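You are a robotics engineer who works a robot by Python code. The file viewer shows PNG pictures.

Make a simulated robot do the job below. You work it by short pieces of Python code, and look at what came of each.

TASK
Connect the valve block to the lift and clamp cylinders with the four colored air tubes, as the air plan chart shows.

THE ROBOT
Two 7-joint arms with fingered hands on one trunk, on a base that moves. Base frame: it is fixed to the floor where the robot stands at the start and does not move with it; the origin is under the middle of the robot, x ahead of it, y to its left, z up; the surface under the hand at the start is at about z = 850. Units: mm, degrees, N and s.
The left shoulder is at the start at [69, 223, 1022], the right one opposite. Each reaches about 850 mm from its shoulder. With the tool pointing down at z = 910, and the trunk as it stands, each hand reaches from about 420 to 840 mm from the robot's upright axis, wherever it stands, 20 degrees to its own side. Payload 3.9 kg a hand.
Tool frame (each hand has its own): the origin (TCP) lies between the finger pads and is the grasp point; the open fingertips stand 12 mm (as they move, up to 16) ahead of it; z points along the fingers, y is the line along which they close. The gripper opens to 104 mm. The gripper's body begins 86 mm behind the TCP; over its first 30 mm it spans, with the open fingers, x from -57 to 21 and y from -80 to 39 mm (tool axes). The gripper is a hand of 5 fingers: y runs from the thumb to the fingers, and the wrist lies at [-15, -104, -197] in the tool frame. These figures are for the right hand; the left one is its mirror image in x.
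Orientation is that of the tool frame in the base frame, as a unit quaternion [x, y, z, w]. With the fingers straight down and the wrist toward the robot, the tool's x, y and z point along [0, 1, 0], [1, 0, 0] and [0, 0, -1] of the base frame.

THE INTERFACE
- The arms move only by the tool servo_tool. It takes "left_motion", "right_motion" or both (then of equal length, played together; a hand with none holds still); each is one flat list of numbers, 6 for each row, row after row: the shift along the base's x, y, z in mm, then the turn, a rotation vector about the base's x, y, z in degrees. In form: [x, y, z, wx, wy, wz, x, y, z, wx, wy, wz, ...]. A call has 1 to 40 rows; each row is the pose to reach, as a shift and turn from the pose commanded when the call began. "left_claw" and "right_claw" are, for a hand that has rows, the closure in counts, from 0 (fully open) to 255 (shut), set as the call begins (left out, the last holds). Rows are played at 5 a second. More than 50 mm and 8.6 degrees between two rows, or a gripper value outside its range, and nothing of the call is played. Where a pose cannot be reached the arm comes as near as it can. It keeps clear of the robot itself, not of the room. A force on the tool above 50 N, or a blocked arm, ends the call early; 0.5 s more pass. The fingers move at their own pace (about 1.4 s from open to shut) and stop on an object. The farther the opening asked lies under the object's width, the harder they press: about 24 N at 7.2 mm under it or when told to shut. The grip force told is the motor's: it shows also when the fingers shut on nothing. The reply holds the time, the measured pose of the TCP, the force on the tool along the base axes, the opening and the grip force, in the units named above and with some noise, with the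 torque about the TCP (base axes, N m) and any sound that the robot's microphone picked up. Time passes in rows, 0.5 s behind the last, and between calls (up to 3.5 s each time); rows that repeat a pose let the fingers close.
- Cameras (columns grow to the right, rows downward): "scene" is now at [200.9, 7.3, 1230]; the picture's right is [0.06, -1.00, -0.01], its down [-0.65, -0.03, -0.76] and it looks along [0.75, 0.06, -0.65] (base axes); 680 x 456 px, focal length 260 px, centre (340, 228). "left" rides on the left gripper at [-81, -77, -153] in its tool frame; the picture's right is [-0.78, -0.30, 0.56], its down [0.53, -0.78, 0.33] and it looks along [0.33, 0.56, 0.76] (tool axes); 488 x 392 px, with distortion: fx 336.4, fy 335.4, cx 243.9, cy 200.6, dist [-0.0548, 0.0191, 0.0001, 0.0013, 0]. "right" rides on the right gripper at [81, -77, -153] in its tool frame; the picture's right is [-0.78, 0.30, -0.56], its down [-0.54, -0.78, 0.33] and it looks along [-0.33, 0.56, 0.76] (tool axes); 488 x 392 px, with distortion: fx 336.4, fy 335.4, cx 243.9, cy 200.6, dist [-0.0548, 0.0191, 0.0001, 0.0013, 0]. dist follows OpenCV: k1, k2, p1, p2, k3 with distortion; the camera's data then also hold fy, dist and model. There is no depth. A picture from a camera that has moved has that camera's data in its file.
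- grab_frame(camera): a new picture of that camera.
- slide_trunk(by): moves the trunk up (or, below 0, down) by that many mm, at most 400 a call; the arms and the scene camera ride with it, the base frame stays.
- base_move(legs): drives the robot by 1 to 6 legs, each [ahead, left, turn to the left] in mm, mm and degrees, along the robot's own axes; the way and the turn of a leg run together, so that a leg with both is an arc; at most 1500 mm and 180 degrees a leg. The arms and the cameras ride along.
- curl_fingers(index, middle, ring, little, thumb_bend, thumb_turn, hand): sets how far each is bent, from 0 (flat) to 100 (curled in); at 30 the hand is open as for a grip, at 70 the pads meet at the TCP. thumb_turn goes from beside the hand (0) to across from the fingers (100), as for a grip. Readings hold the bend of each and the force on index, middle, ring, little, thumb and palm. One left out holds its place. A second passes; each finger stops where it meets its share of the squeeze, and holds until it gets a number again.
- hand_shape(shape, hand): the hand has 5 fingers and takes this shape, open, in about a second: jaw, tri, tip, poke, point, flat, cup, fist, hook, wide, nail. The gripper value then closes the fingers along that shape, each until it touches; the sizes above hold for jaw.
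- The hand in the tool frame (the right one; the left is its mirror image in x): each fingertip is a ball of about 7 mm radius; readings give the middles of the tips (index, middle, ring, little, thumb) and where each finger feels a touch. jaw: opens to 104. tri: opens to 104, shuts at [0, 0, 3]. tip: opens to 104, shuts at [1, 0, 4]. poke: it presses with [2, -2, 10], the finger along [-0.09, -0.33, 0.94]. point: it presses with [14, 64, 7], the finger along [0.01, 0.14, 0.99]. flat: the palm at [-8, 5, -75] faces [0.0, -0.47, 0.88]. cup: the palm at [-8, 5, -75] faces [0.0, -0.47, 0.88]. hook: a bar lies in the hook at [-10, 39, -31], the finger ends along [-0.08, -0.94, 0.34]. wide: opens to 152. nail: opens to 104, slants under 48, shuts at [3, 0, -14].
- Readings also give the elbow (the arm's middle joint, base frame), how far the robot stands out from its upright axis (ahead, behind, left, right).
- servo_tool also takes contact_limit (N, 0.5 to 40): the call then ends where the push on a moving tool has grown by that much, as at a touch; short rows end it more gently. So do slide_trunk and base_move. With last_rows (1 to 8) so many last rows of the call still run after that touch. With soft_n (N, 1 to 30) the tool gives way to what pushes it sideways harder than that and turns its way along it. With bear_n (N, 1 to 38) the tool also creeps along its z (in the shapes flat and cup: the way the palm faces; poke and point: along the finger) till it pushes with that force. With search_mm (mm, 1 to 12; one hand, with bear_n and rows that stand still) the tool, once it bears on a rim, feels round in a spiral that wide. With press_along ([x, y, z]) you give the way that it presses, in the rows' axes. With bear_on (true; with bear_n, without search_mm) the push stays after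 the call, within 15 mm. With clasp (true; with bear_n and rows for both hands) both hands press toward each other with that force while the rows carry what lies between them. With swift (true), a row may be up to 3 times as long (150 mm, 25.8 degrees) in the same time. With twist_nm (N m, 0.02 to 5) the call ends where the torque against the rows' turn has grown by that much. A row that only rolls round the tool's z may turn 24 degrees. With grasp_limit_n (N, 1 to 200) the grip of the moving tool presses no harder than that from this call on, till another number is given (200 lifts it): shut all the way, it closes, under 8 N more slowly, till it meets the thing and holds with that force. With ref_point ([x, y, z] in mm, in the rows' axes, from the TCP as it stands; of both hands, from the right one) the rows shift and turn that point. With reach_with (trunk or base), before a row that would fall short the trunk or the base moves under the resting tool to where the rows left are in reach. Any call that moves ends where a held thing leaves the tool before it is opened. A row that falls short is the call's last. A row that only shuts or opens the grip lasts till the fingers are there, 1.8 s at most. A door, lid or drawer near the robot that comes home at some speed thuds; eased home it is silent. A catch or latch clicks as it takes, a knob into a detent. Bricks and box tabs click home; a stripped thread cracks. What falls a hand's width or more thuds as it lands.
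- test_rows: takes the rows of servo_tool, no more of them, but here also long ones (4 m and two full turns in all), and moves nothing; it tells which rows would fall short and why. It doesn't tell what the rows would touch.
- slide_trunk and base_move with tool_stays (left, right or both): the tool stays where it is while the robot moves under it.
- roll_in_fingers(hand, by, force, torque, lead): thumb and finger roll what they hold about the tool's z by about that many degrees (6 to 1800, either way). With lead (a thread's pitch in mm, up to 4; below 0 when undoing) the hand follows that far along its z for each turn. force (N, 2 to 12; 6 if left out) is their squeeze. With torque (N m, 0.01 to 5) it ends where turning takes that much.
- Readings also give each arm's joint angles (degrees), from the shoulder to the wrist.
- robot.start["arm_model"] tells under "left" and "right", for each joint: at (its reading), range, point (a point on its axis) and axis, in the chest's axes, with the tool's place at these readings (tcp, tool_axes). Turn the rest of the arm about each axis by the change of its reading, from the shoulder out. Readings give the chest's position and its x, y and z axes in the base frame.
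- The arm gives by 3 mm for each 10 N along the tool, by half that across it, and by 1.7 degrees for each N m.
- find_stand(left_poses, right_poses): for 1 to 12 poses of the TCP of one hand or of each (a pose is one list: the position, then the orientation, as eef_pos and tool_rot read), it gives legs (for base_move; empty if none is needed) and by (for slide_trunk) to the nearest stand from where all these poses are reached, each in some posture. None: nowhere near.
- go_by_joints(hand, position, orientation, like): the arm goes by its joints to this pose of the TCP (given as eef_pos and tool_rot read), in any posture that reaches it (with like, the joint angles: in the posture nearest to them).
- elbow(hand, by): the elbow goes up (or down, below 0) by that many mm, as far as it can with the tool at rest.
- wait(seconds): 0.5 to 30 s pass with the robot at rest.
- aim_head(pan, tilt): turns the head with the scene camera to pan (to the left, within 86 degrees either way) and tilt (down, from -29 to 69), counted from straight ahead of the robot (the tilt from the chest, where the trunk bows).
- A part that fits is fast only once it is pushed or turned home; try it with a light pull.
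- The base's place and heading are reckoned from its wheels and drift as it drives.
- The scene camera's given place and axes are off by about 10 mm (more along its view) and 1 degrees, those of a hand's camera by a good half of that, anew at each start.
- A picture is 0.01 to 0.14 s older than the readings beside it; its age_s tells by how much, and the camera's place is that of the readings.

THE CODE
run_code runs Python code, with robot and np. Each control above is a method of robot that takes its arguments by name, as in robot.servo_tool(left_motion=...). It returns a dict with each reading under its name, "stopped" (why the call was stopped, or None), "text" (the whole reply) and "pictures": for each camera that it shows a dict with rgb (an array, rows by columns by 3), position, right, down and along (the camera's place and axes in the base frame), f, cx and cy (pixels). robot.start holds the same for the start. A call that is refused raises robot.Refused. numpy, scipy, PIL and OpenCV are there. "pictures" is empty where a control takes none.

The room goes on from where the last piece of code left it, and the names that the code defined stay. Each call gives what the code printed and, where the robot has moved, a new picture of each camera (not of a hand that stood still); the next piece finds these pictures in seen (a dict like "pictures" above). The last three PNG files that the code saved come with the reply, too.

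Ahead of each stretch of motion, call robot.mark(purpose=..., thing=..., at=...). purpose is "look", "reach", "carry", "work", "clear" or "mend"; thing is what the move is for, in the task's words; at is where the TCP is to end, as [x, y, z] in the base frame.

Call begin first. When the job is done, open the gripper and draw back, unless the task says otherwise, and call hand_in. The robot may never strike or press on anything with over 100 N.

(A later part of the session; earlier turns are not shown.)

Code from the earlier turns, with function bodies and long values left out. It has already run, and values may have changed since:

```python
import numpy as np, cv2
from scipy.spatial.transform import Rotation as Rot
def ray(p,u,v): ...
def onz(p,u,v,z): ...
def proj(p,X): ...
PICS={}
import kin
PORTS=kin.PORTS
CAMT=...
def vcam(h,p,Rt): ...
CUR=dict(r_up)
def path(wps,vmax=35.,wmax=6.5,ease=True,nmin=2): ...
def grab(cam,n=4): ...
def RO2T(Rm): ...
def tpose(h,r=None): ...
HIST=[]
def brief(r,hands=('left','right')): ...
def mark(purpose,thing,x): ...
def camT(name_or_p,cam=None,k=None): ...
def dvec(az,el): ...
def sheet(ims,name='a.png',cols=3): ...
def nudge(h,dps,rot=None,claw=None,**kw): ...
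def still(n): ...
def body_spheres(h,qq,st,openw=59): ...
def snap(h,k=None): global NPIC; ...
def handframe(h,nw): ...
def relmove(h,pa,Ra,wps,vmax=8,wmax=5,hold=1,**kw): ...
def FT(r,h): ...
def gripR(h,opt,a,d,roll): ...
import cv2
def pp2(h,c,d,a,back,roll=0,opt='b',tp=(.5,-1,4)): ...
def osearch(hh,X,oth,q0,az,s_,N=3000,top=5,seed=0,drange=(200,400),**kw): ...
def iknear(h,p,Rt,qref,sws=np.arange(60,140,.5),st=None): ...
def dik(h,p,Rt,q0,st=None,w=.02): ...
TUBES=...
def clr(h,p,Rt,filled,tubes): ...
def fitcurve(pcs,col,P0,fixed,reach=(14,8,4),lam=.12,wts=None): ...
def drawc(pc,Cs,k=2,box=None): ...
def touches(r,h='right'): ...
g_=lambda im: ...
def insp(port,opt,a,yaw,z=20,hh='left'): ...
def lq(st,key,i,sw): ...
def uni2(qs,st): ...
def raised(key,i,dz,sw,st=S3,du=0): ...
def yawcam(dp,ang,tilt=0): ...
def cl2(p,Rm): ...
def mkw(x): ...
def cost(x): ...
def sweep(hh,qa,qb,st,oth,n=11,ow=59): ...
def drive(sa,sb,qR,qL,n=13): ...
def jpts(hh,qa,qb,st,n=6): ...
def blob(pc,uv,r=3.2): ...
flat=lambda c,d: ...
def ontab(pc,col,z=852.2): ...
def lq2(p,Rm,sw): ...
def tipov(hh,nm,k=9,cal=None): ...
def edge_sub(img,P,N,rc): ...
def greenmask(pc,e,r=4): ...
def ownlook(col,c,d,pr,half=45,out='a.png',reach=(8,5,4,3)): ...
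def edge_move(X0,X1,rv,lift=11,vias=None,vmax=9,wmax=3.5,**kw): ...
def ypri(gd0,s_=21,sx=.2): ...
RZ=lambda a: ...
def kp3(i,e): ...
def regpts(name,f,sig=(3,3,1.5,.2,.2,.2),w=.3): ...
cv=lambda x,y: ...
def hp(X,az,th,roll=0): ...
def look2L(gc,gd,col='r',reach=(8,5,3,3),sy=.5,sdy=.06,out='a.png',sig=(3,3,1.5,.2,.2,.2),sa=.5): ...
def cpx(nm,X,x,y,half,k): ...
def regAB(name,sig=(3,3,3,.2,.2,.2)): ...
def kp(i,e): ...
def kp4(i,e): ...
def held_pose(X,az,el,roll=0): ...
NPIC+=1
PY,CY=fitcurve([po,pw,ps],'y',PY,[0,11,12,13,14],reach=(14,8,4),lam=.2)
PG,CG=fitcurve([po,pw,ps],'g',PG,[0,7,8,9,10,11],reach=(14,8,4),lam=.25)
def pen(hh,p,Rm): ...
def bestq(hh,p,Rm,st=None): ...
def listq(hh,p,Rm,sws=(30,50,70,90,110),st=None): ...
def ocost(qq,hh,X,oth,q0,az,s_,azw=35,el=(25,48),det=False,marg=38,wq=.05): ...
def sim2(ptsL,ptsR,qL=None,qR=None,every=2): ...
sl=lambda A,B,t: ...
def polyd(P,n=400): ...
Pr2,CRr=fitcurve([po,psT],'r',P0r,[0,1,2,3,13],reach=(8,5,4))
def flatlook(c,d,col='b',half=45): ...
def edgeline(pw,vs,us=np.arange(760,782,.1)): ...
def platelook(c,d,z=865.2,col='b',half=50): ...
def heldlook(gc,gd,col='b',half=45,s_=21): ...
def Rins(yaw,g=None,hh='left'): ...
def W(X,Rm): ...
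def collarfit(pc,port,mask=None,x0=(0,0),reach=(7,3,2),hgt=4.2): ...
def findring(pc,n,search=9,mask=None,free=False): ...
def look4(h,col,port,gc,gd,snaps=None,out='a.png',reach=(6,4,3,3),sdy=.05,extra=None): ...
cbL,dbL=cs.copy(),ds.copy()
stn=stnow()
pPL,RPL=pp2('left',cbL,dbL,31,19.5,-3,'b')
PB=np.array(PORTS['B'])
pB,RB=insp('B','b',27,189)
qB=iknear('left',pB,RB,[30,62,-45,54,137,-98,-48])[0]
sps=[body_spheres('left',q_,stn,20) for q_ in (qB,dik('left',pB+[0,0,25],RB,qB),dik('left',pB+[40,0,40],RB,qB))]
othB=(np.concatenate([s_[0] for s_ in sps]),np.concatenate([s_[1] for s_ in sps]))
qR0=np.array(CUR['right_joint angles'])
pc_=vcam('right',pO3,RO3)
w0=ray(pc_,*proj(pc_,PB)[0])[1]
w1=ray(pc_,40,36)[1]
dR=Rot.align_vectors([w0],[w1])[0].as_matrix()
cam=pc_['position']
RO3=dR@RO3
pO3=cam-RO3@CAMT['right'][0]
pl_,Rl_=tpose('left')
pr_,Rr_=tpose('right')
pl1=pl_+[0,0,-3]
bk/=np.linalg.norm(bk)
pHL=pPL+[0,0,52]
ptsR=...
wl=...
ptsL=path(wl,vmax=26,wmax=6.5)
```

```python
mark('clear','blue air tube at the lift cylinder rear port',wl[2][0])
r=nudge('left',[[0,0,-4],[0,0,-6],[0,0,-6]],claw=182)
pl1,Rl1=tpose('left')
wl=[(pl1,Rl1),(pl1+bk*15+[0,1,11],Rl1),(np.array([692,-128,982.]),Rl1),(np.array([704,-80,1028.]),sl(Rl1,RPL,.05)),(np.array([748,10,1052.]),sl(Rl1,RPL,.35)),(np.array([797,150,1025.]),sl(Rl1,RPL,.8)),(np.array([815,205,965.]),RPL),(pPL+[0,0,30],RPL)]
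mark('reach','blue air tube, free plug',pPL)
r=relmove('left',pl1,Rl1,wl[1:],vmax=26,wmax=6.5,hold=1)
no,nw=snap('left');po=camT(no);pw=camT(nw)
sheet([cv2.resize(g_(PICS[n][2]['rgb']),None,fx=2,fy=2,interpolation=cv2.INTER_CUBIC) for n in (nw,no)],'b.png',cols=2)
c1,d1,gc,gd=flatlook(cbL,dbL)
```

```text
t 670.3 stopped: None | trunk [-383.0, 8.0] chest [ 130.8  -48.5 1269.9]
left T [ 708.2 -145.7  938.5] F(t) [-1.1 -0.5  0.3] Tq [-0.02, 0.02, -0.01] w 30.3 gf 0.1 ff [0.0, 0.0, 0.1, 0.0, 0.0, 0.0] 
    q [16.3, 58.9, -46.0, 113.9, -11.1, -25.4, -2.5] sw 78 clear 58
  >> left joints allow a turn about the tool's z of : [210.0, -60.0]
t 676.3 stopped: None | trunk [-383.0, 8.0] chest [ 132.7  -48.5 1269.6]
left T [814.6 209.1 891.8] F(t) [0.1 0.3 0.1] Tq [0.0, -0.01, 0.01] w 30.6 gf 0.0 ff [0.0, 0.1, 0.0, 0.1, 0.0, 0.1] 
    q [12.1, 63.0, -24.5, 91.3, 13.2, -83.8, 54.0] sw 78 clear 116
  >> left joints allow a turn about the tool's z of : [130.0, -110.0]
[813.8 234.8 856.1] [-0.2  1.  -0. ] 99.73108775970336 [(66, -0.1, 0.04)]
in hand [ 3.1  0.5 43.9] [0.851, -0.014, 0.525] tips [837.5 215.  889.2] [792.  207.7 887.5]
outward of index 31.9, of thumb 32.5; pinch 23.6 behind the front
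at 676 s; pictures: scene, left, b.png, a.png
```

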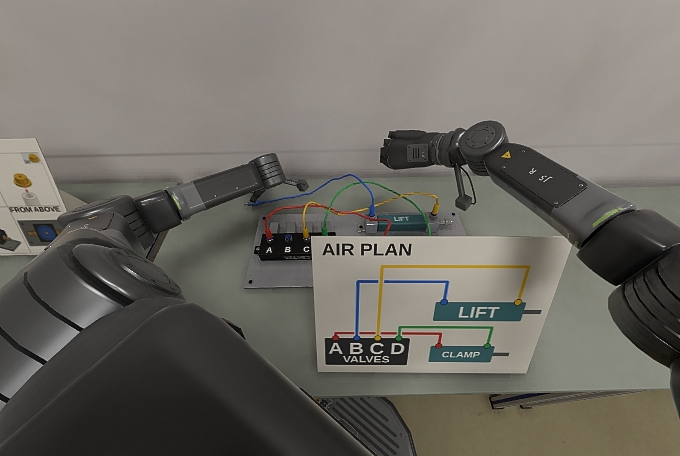

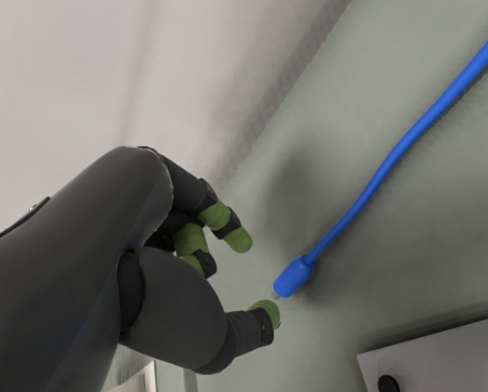

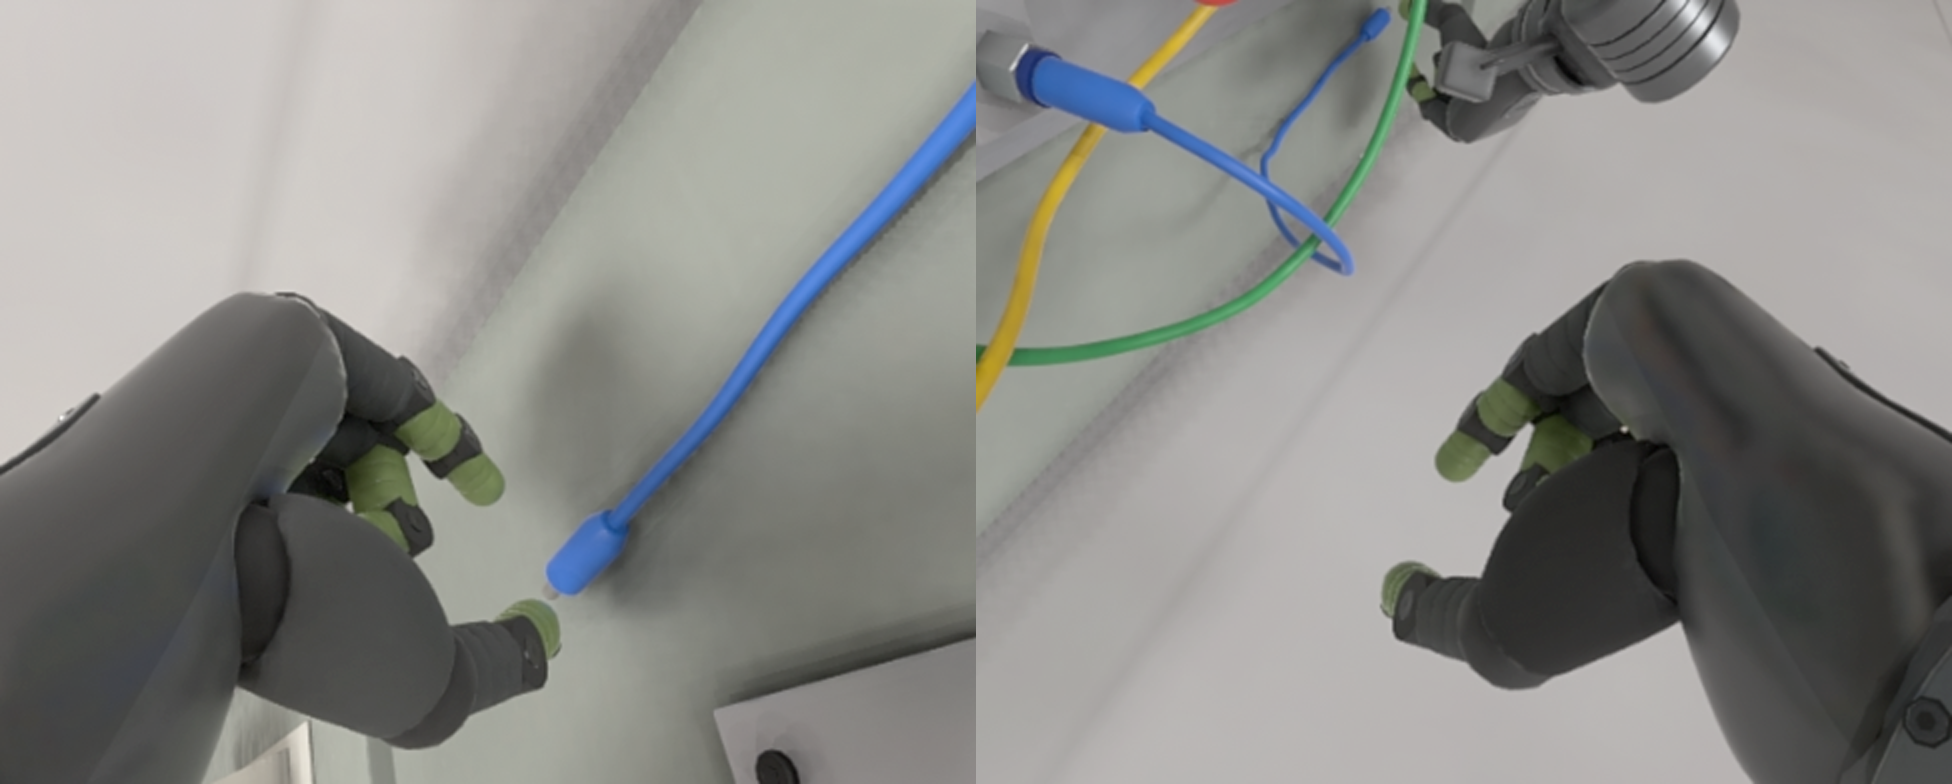

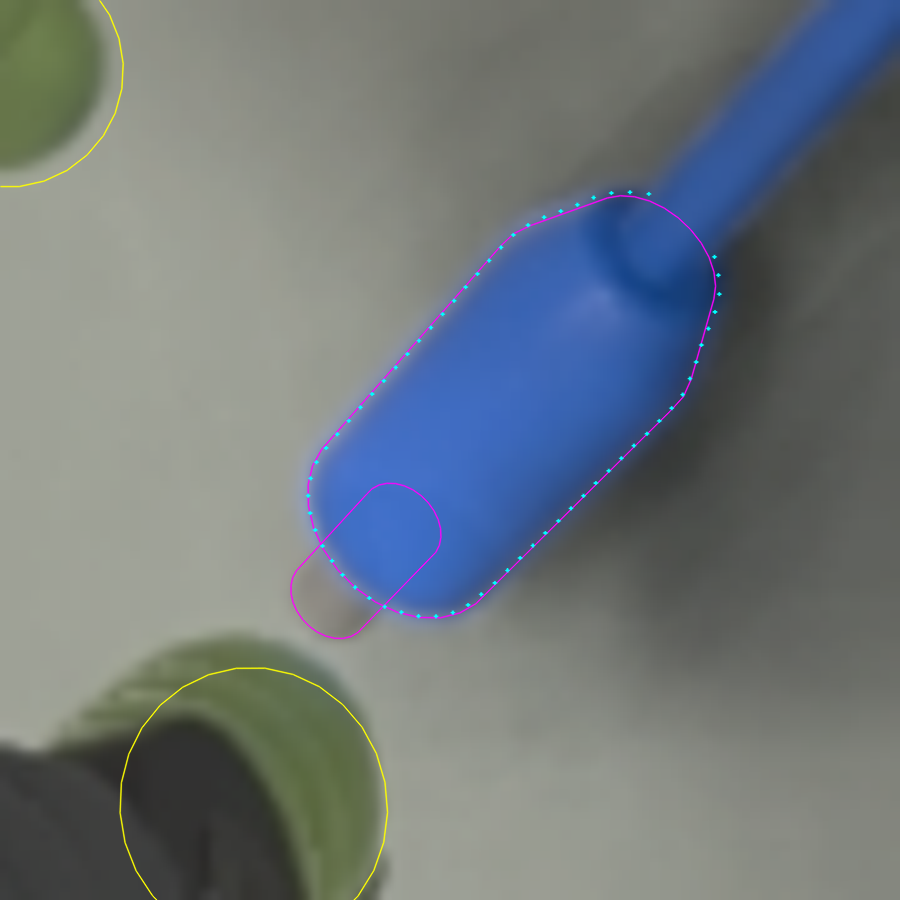

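```python
cbL,dbL=c1+[-.5,-1.3,0],d1.copy()
p_h,R_h=handframe('left',nw);off=p_h-tpose('left')[0];print(off)
pPL,RPL=pp2('left',cbL,dbL,31,20,-2,'b');tg=pPL-off*[1,1,0];print(pPL)
p_,R_=tpose('left')
r=relmove('left',p_,R_,[(tg+[0,0,17],RPL),(tg+[0,0,7],RPL)],vmax=7,wmax=2,hold=0,claw=202)
r=nudge('left',[[0,0,-z] for z in (1.5,3,4.5,6,7,8,9)],contact_limit=2.0)
print(r['left_fingertips'],touches(r,'left'))
c1,d1,gc,gd=flatlook(cbL,dbL)
```

```text
[0.8 0.3 0.1]
[817.8 212.3 859.8]
t 677.9 stopped: None | trunk [-383.0, 8.0] chest [ 132.8  -48.5 1269.5]
left T [819.1 212.  864.1] F(t) [0.3 0.7 0.8] Tq [0.01, -0.01, 0.03] w 19.3 gf 0.1 ff [0.0, 0.1, 0.0, 0.1, 0.1, 0.1] 
    q [13.4, 59.8, -25.7, 86.0, 11.3, -81.5, 53.7] sw 77 clear 96
  >> left joints allow a turn about the tool's z of : [120.0, -90.0]
t 679.3 stopped: stopped in row 4 (left hand): the force on the tool changed by as much as was asked; the commanded pose now lies on the row's line, as far along as the tool got | trunk [-384.0, 7.0] chest [ 132.8  -48.5 1269.5]
left T [819.3 211.  863.3] F(t) [-0.4  0.2  0.6] Tq [0.0, 0.02, 0.01] w 19.7 gf 0.1 ff [0.0, 0.1, 0.0, 0.0, 0.7, 0.0] 
    q [13.6, 59.4, -25.8, 85.5, 11.1, -81.3, 53.6] sw 76 clear 94
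  >> left_touch : [None, None, None, None, [-3.3, -21.5, 12.4]]
  >> left joints allow a turn about the tool's z of : [120.0, -90.0]
  >> stopped in row 4 (left hand) : the force on the tool changed by as much as was asked; the commanded pose now lies on the row's line, as far along as the tool got
[[0.3, 17.8, 4.1], [8.7, -4.6, -47.5], [25.1, -6.7, -56.2], [37.0, -8.2, -61.6], [0.4, -18.8, 3.0]] [[None, None, None, None, [-3.3, -21.5, 12.4]]]
[813.4 234.7 856.1] [-0.2  1.  -0. ] 103.06040228874848 [(46, 0.03, 0.08)]
in hand [17.4 -2.7 20. ] [0.85, -0.054, 0.523] tips [837.4 215.8 861.6] [801.5 209.  861.3]
outward of index 4.7, of thumb 5.7; pinch 23.2 behind the front
at 679 s; pictures: scene, left, a.png
```

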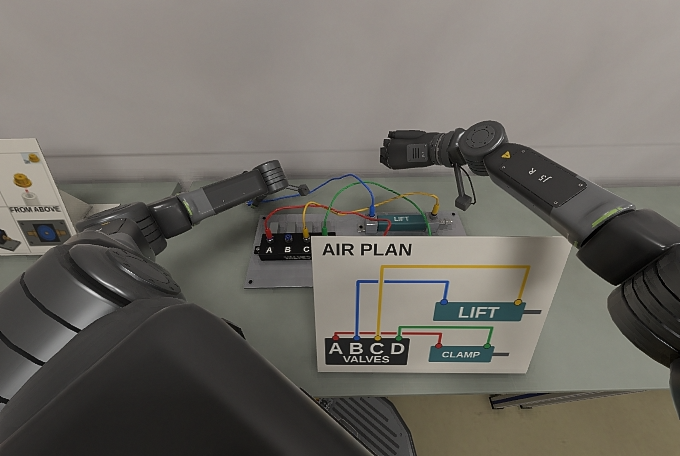

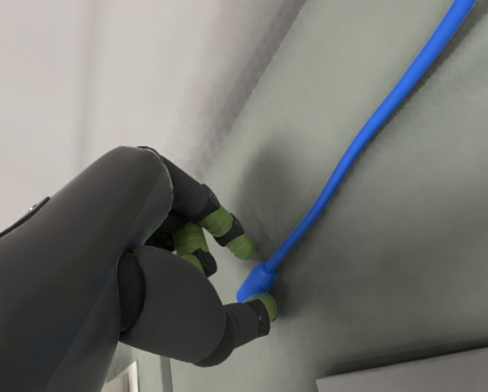

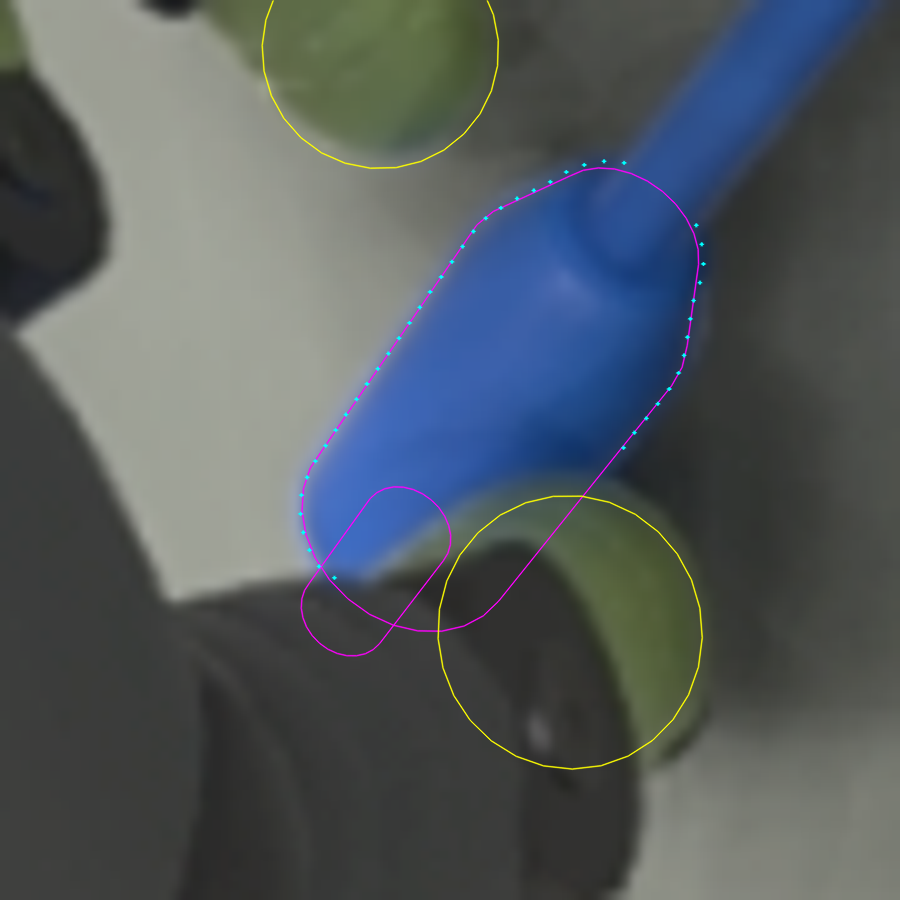

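```python
p_,R_=tpose('left');piv=p_+R_@np.array([-3.3,-21.5,12.4])
rv=2.5*d1+[0,0,2.];dR=Rot.from_rotvec(np.radians(rv)).as_matrix();pc0=p_+R_@[0,0,3.5];dz=(piv+dR@(p_-piv)-p_)[2];dp=np.array([-.8,0,dz]);print(dp,(dR@R_)[2])
r=nudge('left',[dp*.5,dp,dp],[rv*.5,rv,rv],bear_n=3,press_along=[0,0,-1])
print(r['left_fingertips'],touches(r,'left'))
r=nudge('left',still(8),claw=255,grasp_limit_n=7,bear_n=3,press_along=[0,0,-1])
print(r['left_fingertips'],touches(r,'left'))
c1,d1,gc,gd=flatlook(c1,d1)
```

```text
[-0.8  0.  -0.9] [ 0.5 -0.  -0.9]
t 680.2 stopped: None | trunk [-384.0, 7.0] chest [ 131.1  -47.7 1270.2]
left T [819.8 210.9 862.2] F(t) [0.3 0.2 2.6] Tq [0.0, 0.01, -0.01] w 20.8 gf 0.0 ff [2.9, 0.0, 0.0, 0.0, 0.4, 0.0] 
    q [15.5, 58.4, -25.6, 83.4, 13.0, -82.9, 51.7] sw 75 clear 99
  >> left_touch : [[-2.7, 19.9, 12.9], None, None, None, [-4.3, -22.7, 11.8]]
  >> left joints allow a turn about the tool's z of : [110.0, -90.0]
[[0.3, 17.8, 4.1], [8.7, -4.6, -47.5], [25.1, -6.7, -56.2], [37.0, -8.2, -61.6], [0.4, -18.8, 3.0]] [[[-2.7, 19.9, 12.9], None, None, None, [-4.3, -22.7, 11.8]]]
t 682.3 stopped: None | trunk [-384.0, 7.0] chest [ 131.2  -47.3 1270.2]
left T [819.8 211.4 862.3] F(t) [0.6 0.1 3.7] Tq [0.06, -0.02, 0.01] w 9.4 gf 6.8 ff [8.8, 0.0, 0.0, 0.0, 6.4, 0.0] 
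    q [15.5, 58.5, -25.6, 83.4, 13.0, -82.9, 51.7] sw 75 clear 99
  >> left_mean force : [0.62, 0.64, 3.3]
  >> left_touch : [[-1.9, 7.6, 6.2], None, None, None, [-0.5, -8.0, 4.5]]
  >> right_mean force : [-0.07, -0.12, 0.06]
  >> left joints allow a turn about the tool's z of : [110.0, -90.0]
[[-1.1, 10.0, 4.4], [9.0, -3.6, -56.1], [24.7, -5.8, -65.2], [36.9, -6.4, -70.2], [-0.2, -13.5, 2.9]] [[[-1.9, 7.6, 6.2], None, None, None, [-0.5, -8.0, 4.5]]]
[817.3 233.4 856. ] [-0.2  1.  -0. ] 100.60256960910314 [(41, -0.14, 0.08)]
in hand [15.9  0.8 17.2] [0.849, 0.02, 0.529] tips [830.6 214.6 858.1] [807.6 209.8 860. ]
outward of index 1.8, of thumb 3.6; pinch 21.3 behind the front
at 682 s; pictures: scene, left, a.png
```

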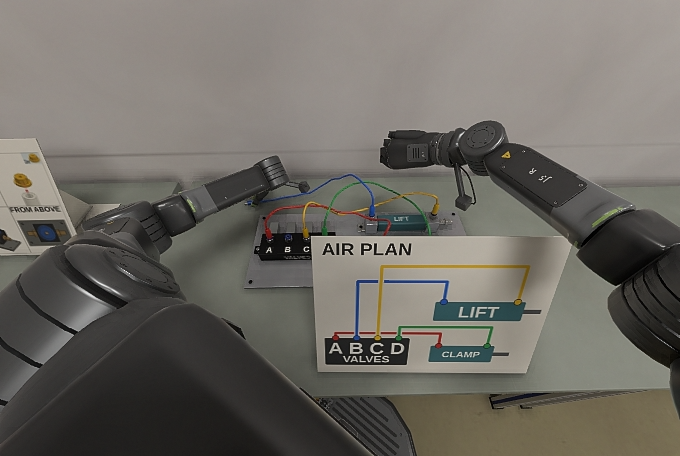

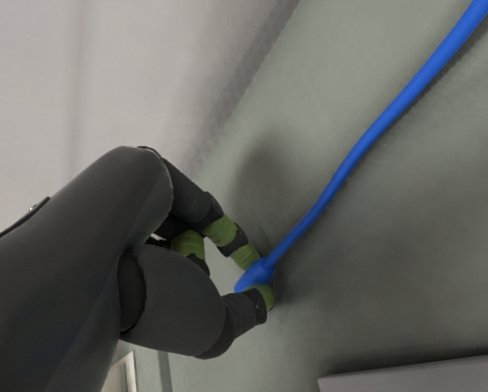

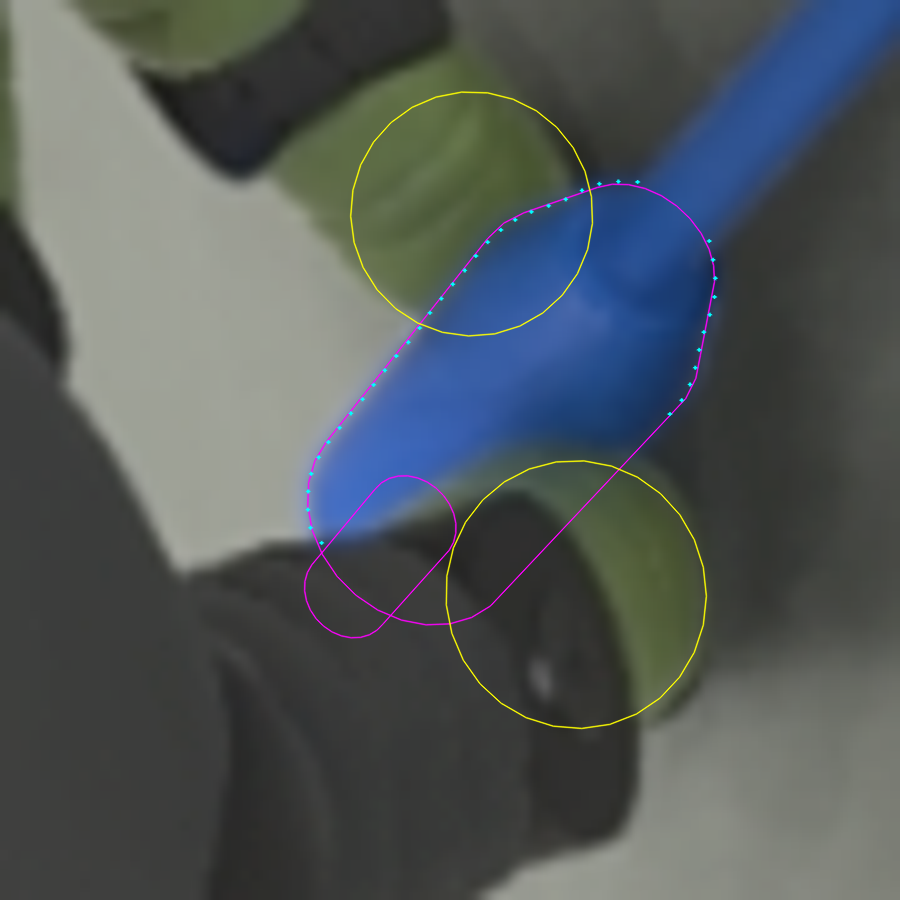

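```python
pw=camT(nw);print('corner',onz(pw,357.5,355,858.2),'edge',onz(pw,487,320.5,858.2),'screw',onz(pw,388.5,382,861))
psT=camT(grab('scene',6),'scene');poT=camT(no)
# refit the blue tube
P0b=np.array([[709.4,-148.3,950],[713,-143,982],[728,-122,1006],[755,-90,1003],[790,-45,955],[825,10,890],[840,60,855],[832,130,852],[824,180,853],[823,200,856]],float)
Pb,CB=fitcurve([poT,psT,pw],'b',P0b,[0,9],reach=(16,10,5));print(Pb.round().tolist(),np.linalg.norm(np.diff(CB,axis=0),axis=1).sum())
sheet([drawc(poT,[(CB,(255,255,255))],k=3,box=(0,0,300,200)),drawc(psT,[(CB,(255,255,255)),(CRr,(0,0,0)),(CY,(0,0,255)),(CG,(255,0,255))],k=6,box=(240,160,460,260))],'a.png',cols=1)
gc=np.array([15.7,-.7,16.6]);gd=np.array([.852,0,.523]);pin=gc-21*gd;print(pin)
for vv in (125,140,155):
    Rp=gripR('left','b',31.5,dvec(92,0),11);pp=np.array([766,vv,865.2])-Rp@pin;q_=dik('left',pp,Rp,CUR['left_joint angles'])
    print(vv,pp,q_.round(),np.round(pen('left',pp,Rp)),'cam',pp+Rp@CAMT['left'][0],'tips',pp+Rp@[-1,10.2,4],pp+Rp@[0,-13.2,3.])
```

```text
corner [764.6 182.6 858.2] edge [765.3 118.1 858.2] screw [751.9 166.6 861. ]
[[709.0, -148.0, 950.0], [725.0, -141.0, 985.0], [753.0, -125.0, 988.0], [787.0, -88.0, 991.0], [813.0, -35.0, 941.0], [838.0, 13.0, 884.0], [845.0, 76.0, 858.0], [836.0, 147.0, 850.0], [804.0, 241.0, 862.0], [823.0, 200.0, 856.0]] 592.3115074743555
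[-2.2 -0.7  5.6]
125 [767.9 124.  870.9] [ 21.  54. -30.  92.  18. -94.  43.] [122.  24. -24.  -9.   6.] cam [714.3 -27.  972.1] tips [777.1 125.6 865.1] [754.4 125.1 870.9]
140 [767.9 139.  870.9] [ 19.  56. -29.  93.  19. -92.  43.] [122.  24. -20. -14.  17.] cam [714.3 -12.  972.1] tips [777.1 140.6 865.1] [754.4 140.1 870.9]
155 [767.9 154.  870.9] [ 17.  58. -28.  93.  21. -90.  43.] [122.  24. -13. -15.  30.] cam [714.3   3.  972.1] tips [777.1 155.6 865.1] [754.4 155.1 870.9]
at 682 s; pictures: a.png
```

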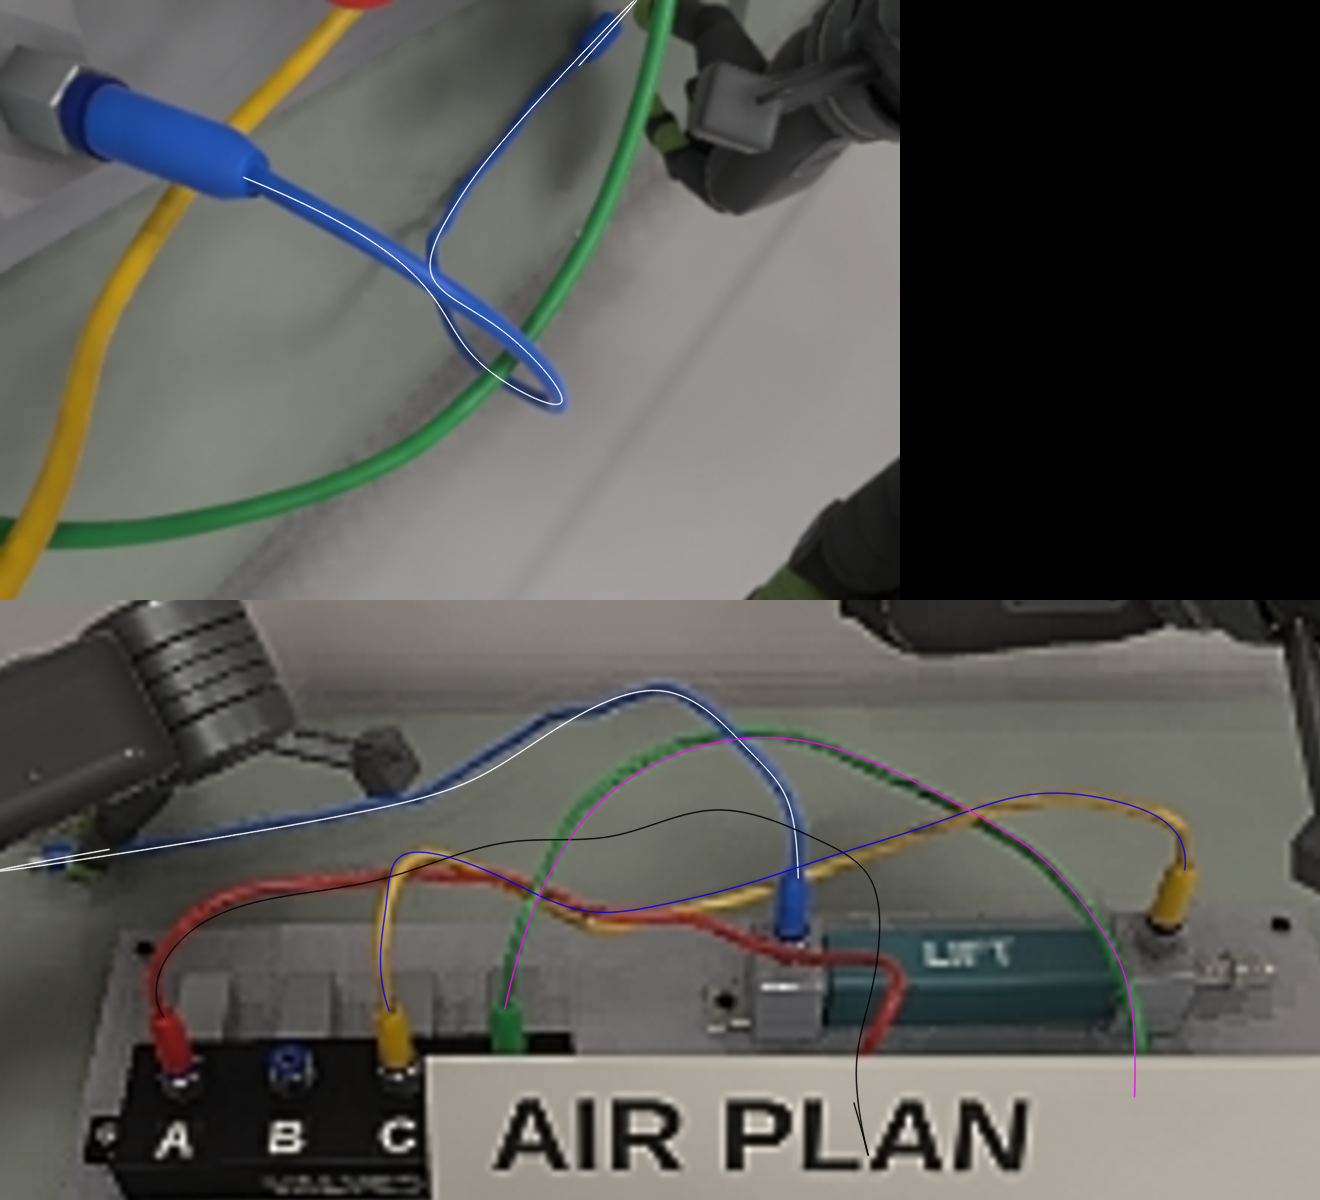

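```python
p_h,R_h=handframe('left',f'w{NPIC}');off=np.array([.8,.3,-1.])
Rp=gripR('left','b',31.5,dvec(103,0),7);pp=np.array([762.3,143,865.2])-Rp@pin-off
print(pp,np.round(pen('left',pp,Rp)),pp+Rp@CAMT['left'][0])
mark('carry','blue air tube, free plug: seat the grip on the plate edge on the way to port B',pp)
p_,R_=tpose('left')
r=relmove('left',p_,R_,[(p_+[-3,-3,12],R_),((p_+pp)/2*[1,1,0]+[0,0,pp[2]+11],sl(R_,Rp,.5)),(pp+[0,0,7],Rp)],vmax=11,wmax=3,hold=1)
print(r['left_fingertips'],touches(r,'left'))
c2,d2,gc,gd=heldlook(gc,gd,half=60)
pw=camT(f'w{NPIC}');print(edgeline(pw,np.arange(40,125,10.),us=np.arange(755,777,.1)).round(1).tolist(),'pinch',c2-21*d2,np.degrees(np.arctan2(d2[1],d2[0])))
```

```text
[763.1 142.  872. ] [125.  21.  -5.   2.  23.] [732.6 -18.  968.9]
t 685.1 stopped: None | trunk [-384.0, 7.0] chest [ 131.5  -47.5 1270.2]
left T [760.  141.1 877.7] F(t) [-0.2 -0.7  0. ] Tq [0.02, 0.0, -0.04] w 7.8 gf 3.2 ff [3.1, 0.0, 0.1, 0.0, 2.7, 0.0] 
    q [18.4, 53.9, -26.3, 93.8, 15.8, -99.5, 51.7] sw 67 clear 114
  >> left_touch : [[-2.7, 6.7, 5.3], None, None, None, [-2.0, -7.4, 4.8]]
  >> left joints allow a turn about the tool's z of : [140.0, -30.0]
[[-1.0, 11.0, 3.5], [8.7, -4.3, -54.3], [24.6, -5.2, -61.6], [37.3, -6.5, -66.7], [-1.0, -13.5, 2.1]] [[[-2.7, 6.7, 5.3], None, None, None, [-2.0, -7.4, 4.8]]]
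[756.  160.4 872.9] [-0.227, 0.974, 0.023] [(41, -0.33, 0.07)] [14.  -0.7 14. ] [0.868, -0.005, 0.497] a 29.8
outward of index 1.6, of thumb 2.8; pinch 18.6 behind the front
[[40.0, 767.0, -36.4], [50.0, 766.9, -28.8], [60.0, 766.8, -27.4], [70.0, 766.6, -25.9], [80.0, 766.5, -26.7], [90.0, 766.4, -29.4], [100.0, 766.2, -33.8], [110.0, 766.0, -20.9], [120.0, 766.0, -23.5]] pinch [760.7 140.  872.5] 103.15270584543897
at 685 s; pictures: scene, left, a.png
```

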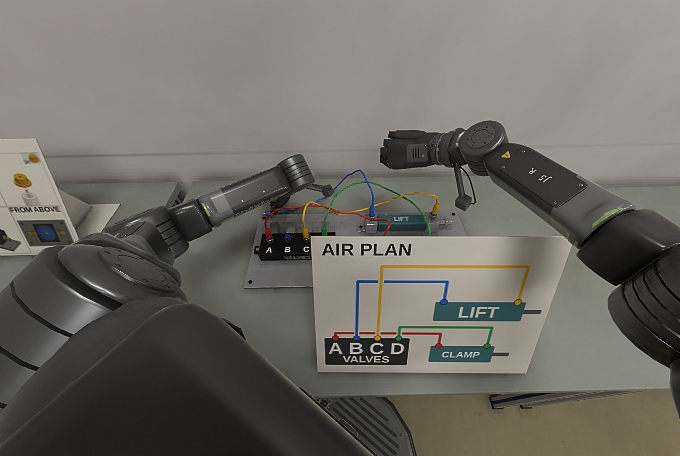

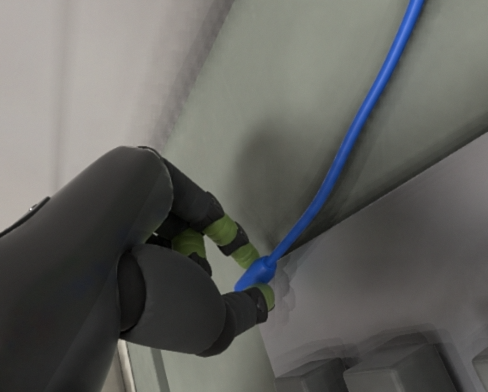

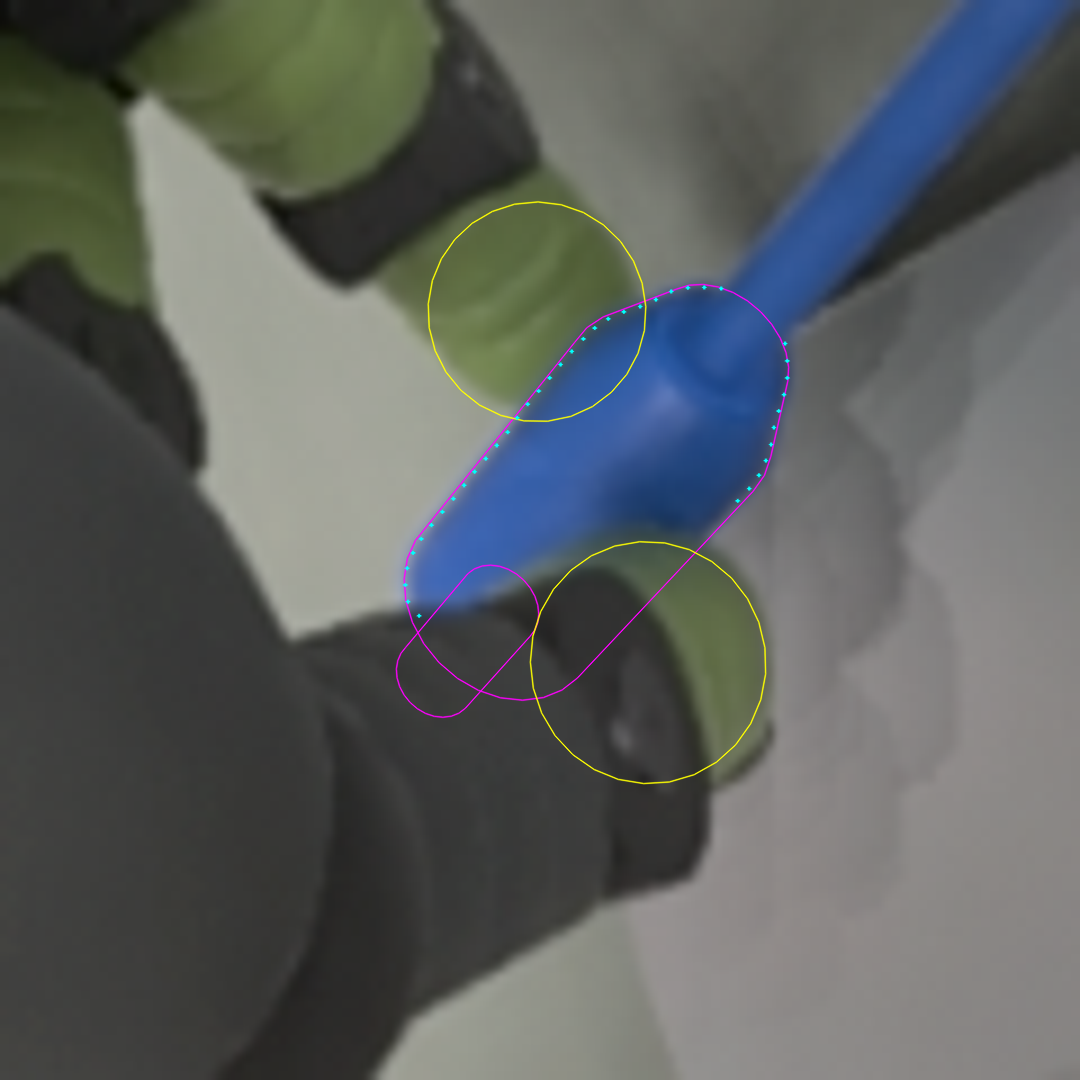

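```python
r=robot.wait(seconds=1.5);brief(r,['left']);print(FT(r,'left').round(2).tolist())
print([ (x['time_s'],(RO2T(np.eye(3))@np.array(x['left_mean force'])).round(2).tolist(),x['left_gripper_force']) for x in HIST[-60:] if 'left_mean force' in x])
```

```text
t 686.6 stopped: None | trunk [-384.0, 7.0] chest [ 131.4  -47.5 1270.1]
left T [760.  141.3 877.8] F(t) [0.9 0.5 0.5] Tq [-0.02, 0.03, 0.04] w 7.8 gf 3.0 ff [3.2, 0.0, 0.1, 0.1, 2.9, 0.0] 
    q [18.4, 53.9, -26.3, 93.8, 15.9, -99.5, 51.7] sw 67 clear 114
  >> left_mean force : [-0.05, 0.06, -0.32]
  >> left_touch : [[-2.0, 6.1, 5.6], None, None, None, [-2.7, -7.1, 4.9]]
  >> right_mean force : [0.13, -0.23, -0.18]
[-0.02, 0.08, -0.32]
[(570.1, [0.09, 0.09, 2.73], 4.6), (573.5, [0.3, 0.01, 4.41], 1.6), (576.5, [0.29, 0.2, 0.06], 0.1), (577.9, [0.46, -0.12, 0.94], 2.7), (599.4, [0.14, 0.29, 0.32], 5.2), (604.7, [0.19, -0.07, 0.11], 6.6), (633.9, [0.59, -0.05, 4.14], 0.1), (636.3, [0.68, 0.14, 2.81], 7.5), (643.2, [0.05, -0.13, -0.02], 0.2), (647.7, [0.06, -0.02, 0.15], 7.0), (664.3, [-1.5, -2.27, 13.69], 23.7), (682.3, [0.83, 0.33, 3.3], 6.8), (686.6, [-0.02, 0.08, -0.32], 3.0)]
at 687 s; pictures: scene
```

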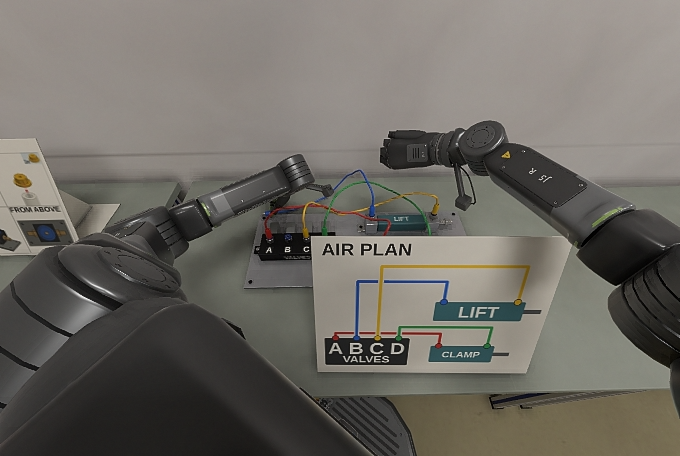

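```python
r=nudge('left',[[1.0,0,-2],[1.2,0,-4]]+[[1.2,0,-z] for z in (5,6,7,8,9,10)],contact_limit=1.5)
print(r['left_fingertips'],touches(r,'left'))
r=nudge('left',still(4),claw=216,bear_n=2,press_along=[0,0,-1])
print(r['left_fingertips'],touches(r,'left'))
c1,d1,gc,gd=platelook(c2+[1.6,1.5,-7.5],dvec(103,0),half=55)
```

```text
t 688.6 stopped: stopped in row 7 (left hand): the force on the tool changed by as much as was asked; the commanded pose now lies on the row's line, as far along as the tool got | trunk [-384.0, 7.0] chest [ 131.   -47.6 1270.2]
left T [760.7 141.6 870.1] F(t) [-0.6  0.3  1.5] Tq [-0.01, 0.03, 0.01] w 7.8 gf 3.2 ff [3.3, 0.1, 0.1, 0.0, 3.8, 0.1] 
    q [18.5, 53.2, -26.7, 92.4, 15.2, -98.5, 51.7] sw 67 clear 108
  >> left_touch : [[-2.2, 5.5, 4.7], None, None, None, [-1.0, -8.4, 5.1]]
  >> left joints allow a turn about the tool's z of : [140.0, -100.0]
  >> stopped in row 7 (left hand) : the force on the tool changed by as much as was asked; the commanded pose now lies on the row's line, as far along as the tool got
[[-1.0, 11.0, 3.5], [8.7, -4.3, -54.3], [24.6, -5.2, -61.6], [37.3, -6.5, -66.7], [-1.0, -13.5, 2.1]] [[[-2.2, 5.5, 4.7], None, None, None, [-1.0, -8.4, 5.1]]]
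t 690.5 stopped: None | trunk [-384.0, 7.0] chest [ 131.4  -47.6 1270.1]
left T [762.9 141.1 868.6] F(t) [-0.2 -0.2 -0.1] Tq [0.01, 0.0, 0.0] w 14.3 gf 0.1 ff [0.1, 0.0, 0.0, 0.1, 0.1, 0.1] 
    q [18.3, 53.2, -26.7, 92.4, 15.2, -98.3, 51.8] sw 67 clear 106
  >> left_mean force : [-0.03, 0.05, -0.18]
  >> right_mean force : [0.19, -0.02, 0.06]
  >> left joints allow a turn about the tool's z of : [140.0, -100.0]
[[0.4, 15.7, 3.8], [9.3, -4.6, -47.7], [25.1, -6.9, -57.1], [37.0, -7.5, -63.9], [0.0, -16.0, 2.9]] []
[754.4 160.2 864.9] [-0.5  0.9 -0. ] 120.65112195571952 [(47, -0.35, 0.08)]
in hand [14.6 -3.9 14.1] [0.786, -0.297, 0.543] tips [777.5 147.6 863.9] [747.2 139.7 868.5]
outward of index 1.5, of thumb 2.0; pinch 18.2 behind the front
at 690 s; pictures: scene, left, a.png
```

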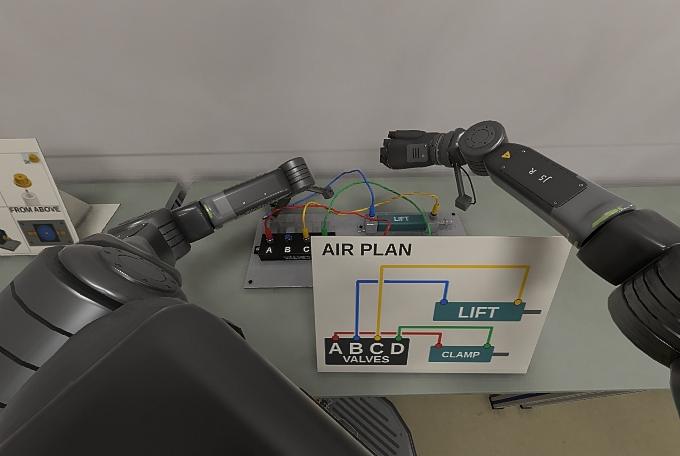

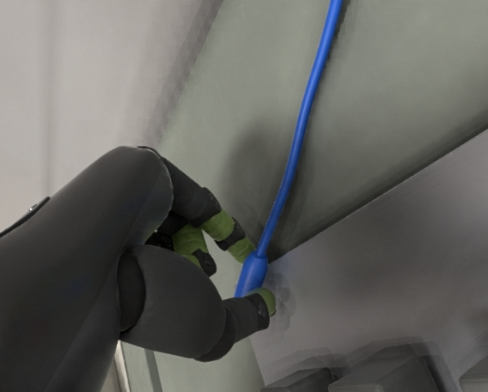

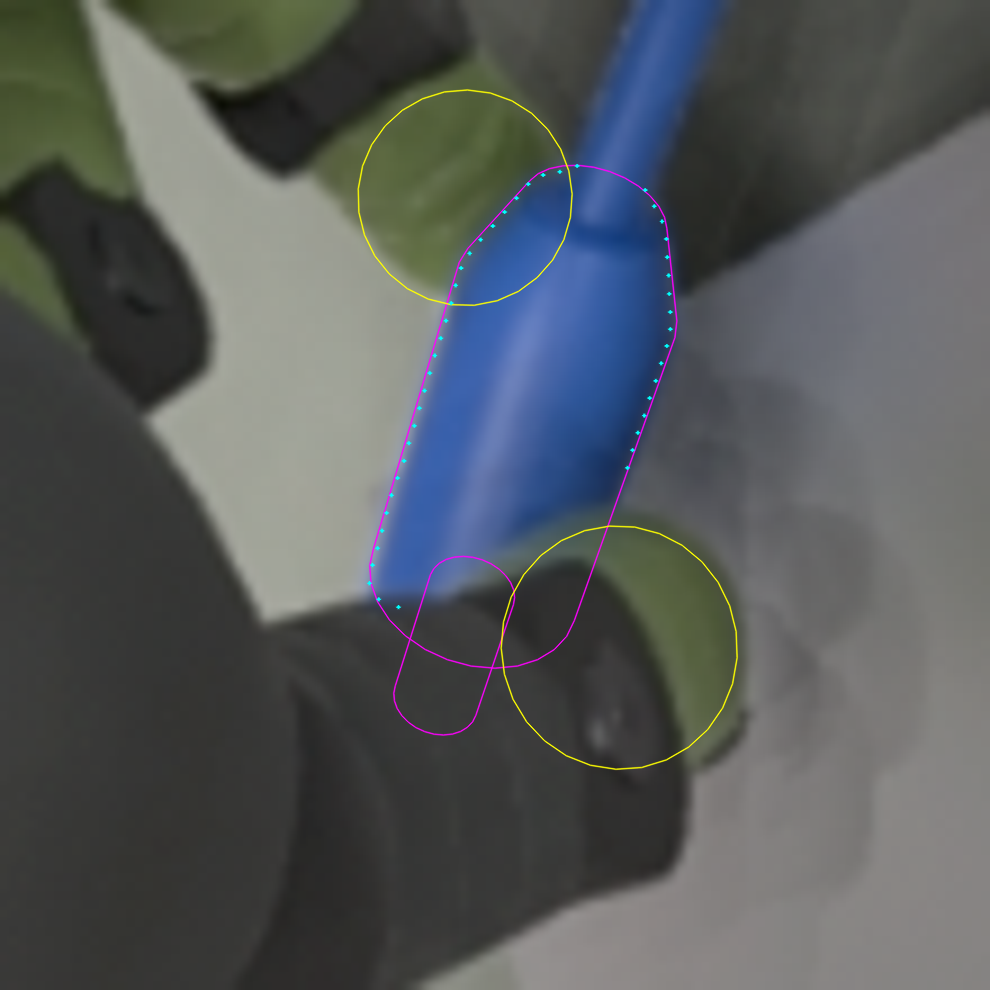

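```python
p_,R_=tpose('left');piv=p_+R_@[0,0,3.5];rv=np.array([0,0,15.]);dR=Rot.from_rotvec(np.radians(rv)).as_matrix();dp=piv+dR@(p_-piv)-p_+[1.0,0,0]
r=nudge('left',[dp*.33,dp*.67,dp]+[dp+[0,0,-z] for z in (.7,1.4,2.0,2.6,3.2)],[rv*.33,rv*.67]+[rv]*6,contact_limit=1.5)
print(r['left_fingertips'],touches(r,'left'))
c1,d1,gc,gd=platelook(c1,d1,half=55)
```

```text
t 692.3 stopped: stopped in row 6 (left hand): the force on the tool changed by as much as was asked; the commanded pose now lies on the row's line, as far along as the tool got | trunk [-384.0, 7.0] chest [ 131.5  -47.7 1270.1]
left T [763.2 141.3 868.4] F(t) [ 0.2  0.  -0.2] Tq [0.02, 0.03, 0.01] w 14.2 gf 0.0 ff [0.1, 0.0, 0.0, 0.1, 0.0, 0.1] 
    q [23.6, 47.8, -25.6, 83.9, 13.2, -106.3, 57.7] sw 60 clear 104
  >> left joints allow a turn about the tool's z of : [130.0, -20.0]
  >> stopped in row 6 (left hand) : the force on the tool changed by as much as was asked; the commanded pose now lies on the row's line, as far along as the tool got
[[0.4, 15.7, 3.8], [9.3, -4.6, -47.7], [24.5, -6.5, -55.2], [35.7, -8.0, -62.1], [0.0, -16.0, 2.9]] []
[753.  161.3 865.2] [-0.6  0.8  0. ] 125.75243813725044 [(47, -0.29, 0.13)]
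in hand [17.5 -0.8 13.8] [0.837, -0.131, 0.531] tips [776.7 151.5 862.7] [749.5 136.  867.3]
outward of index -0.5, of thumb 0.0; pinch 20.1 behind the front
at 692 s; pictures: scene, left, a.png
```

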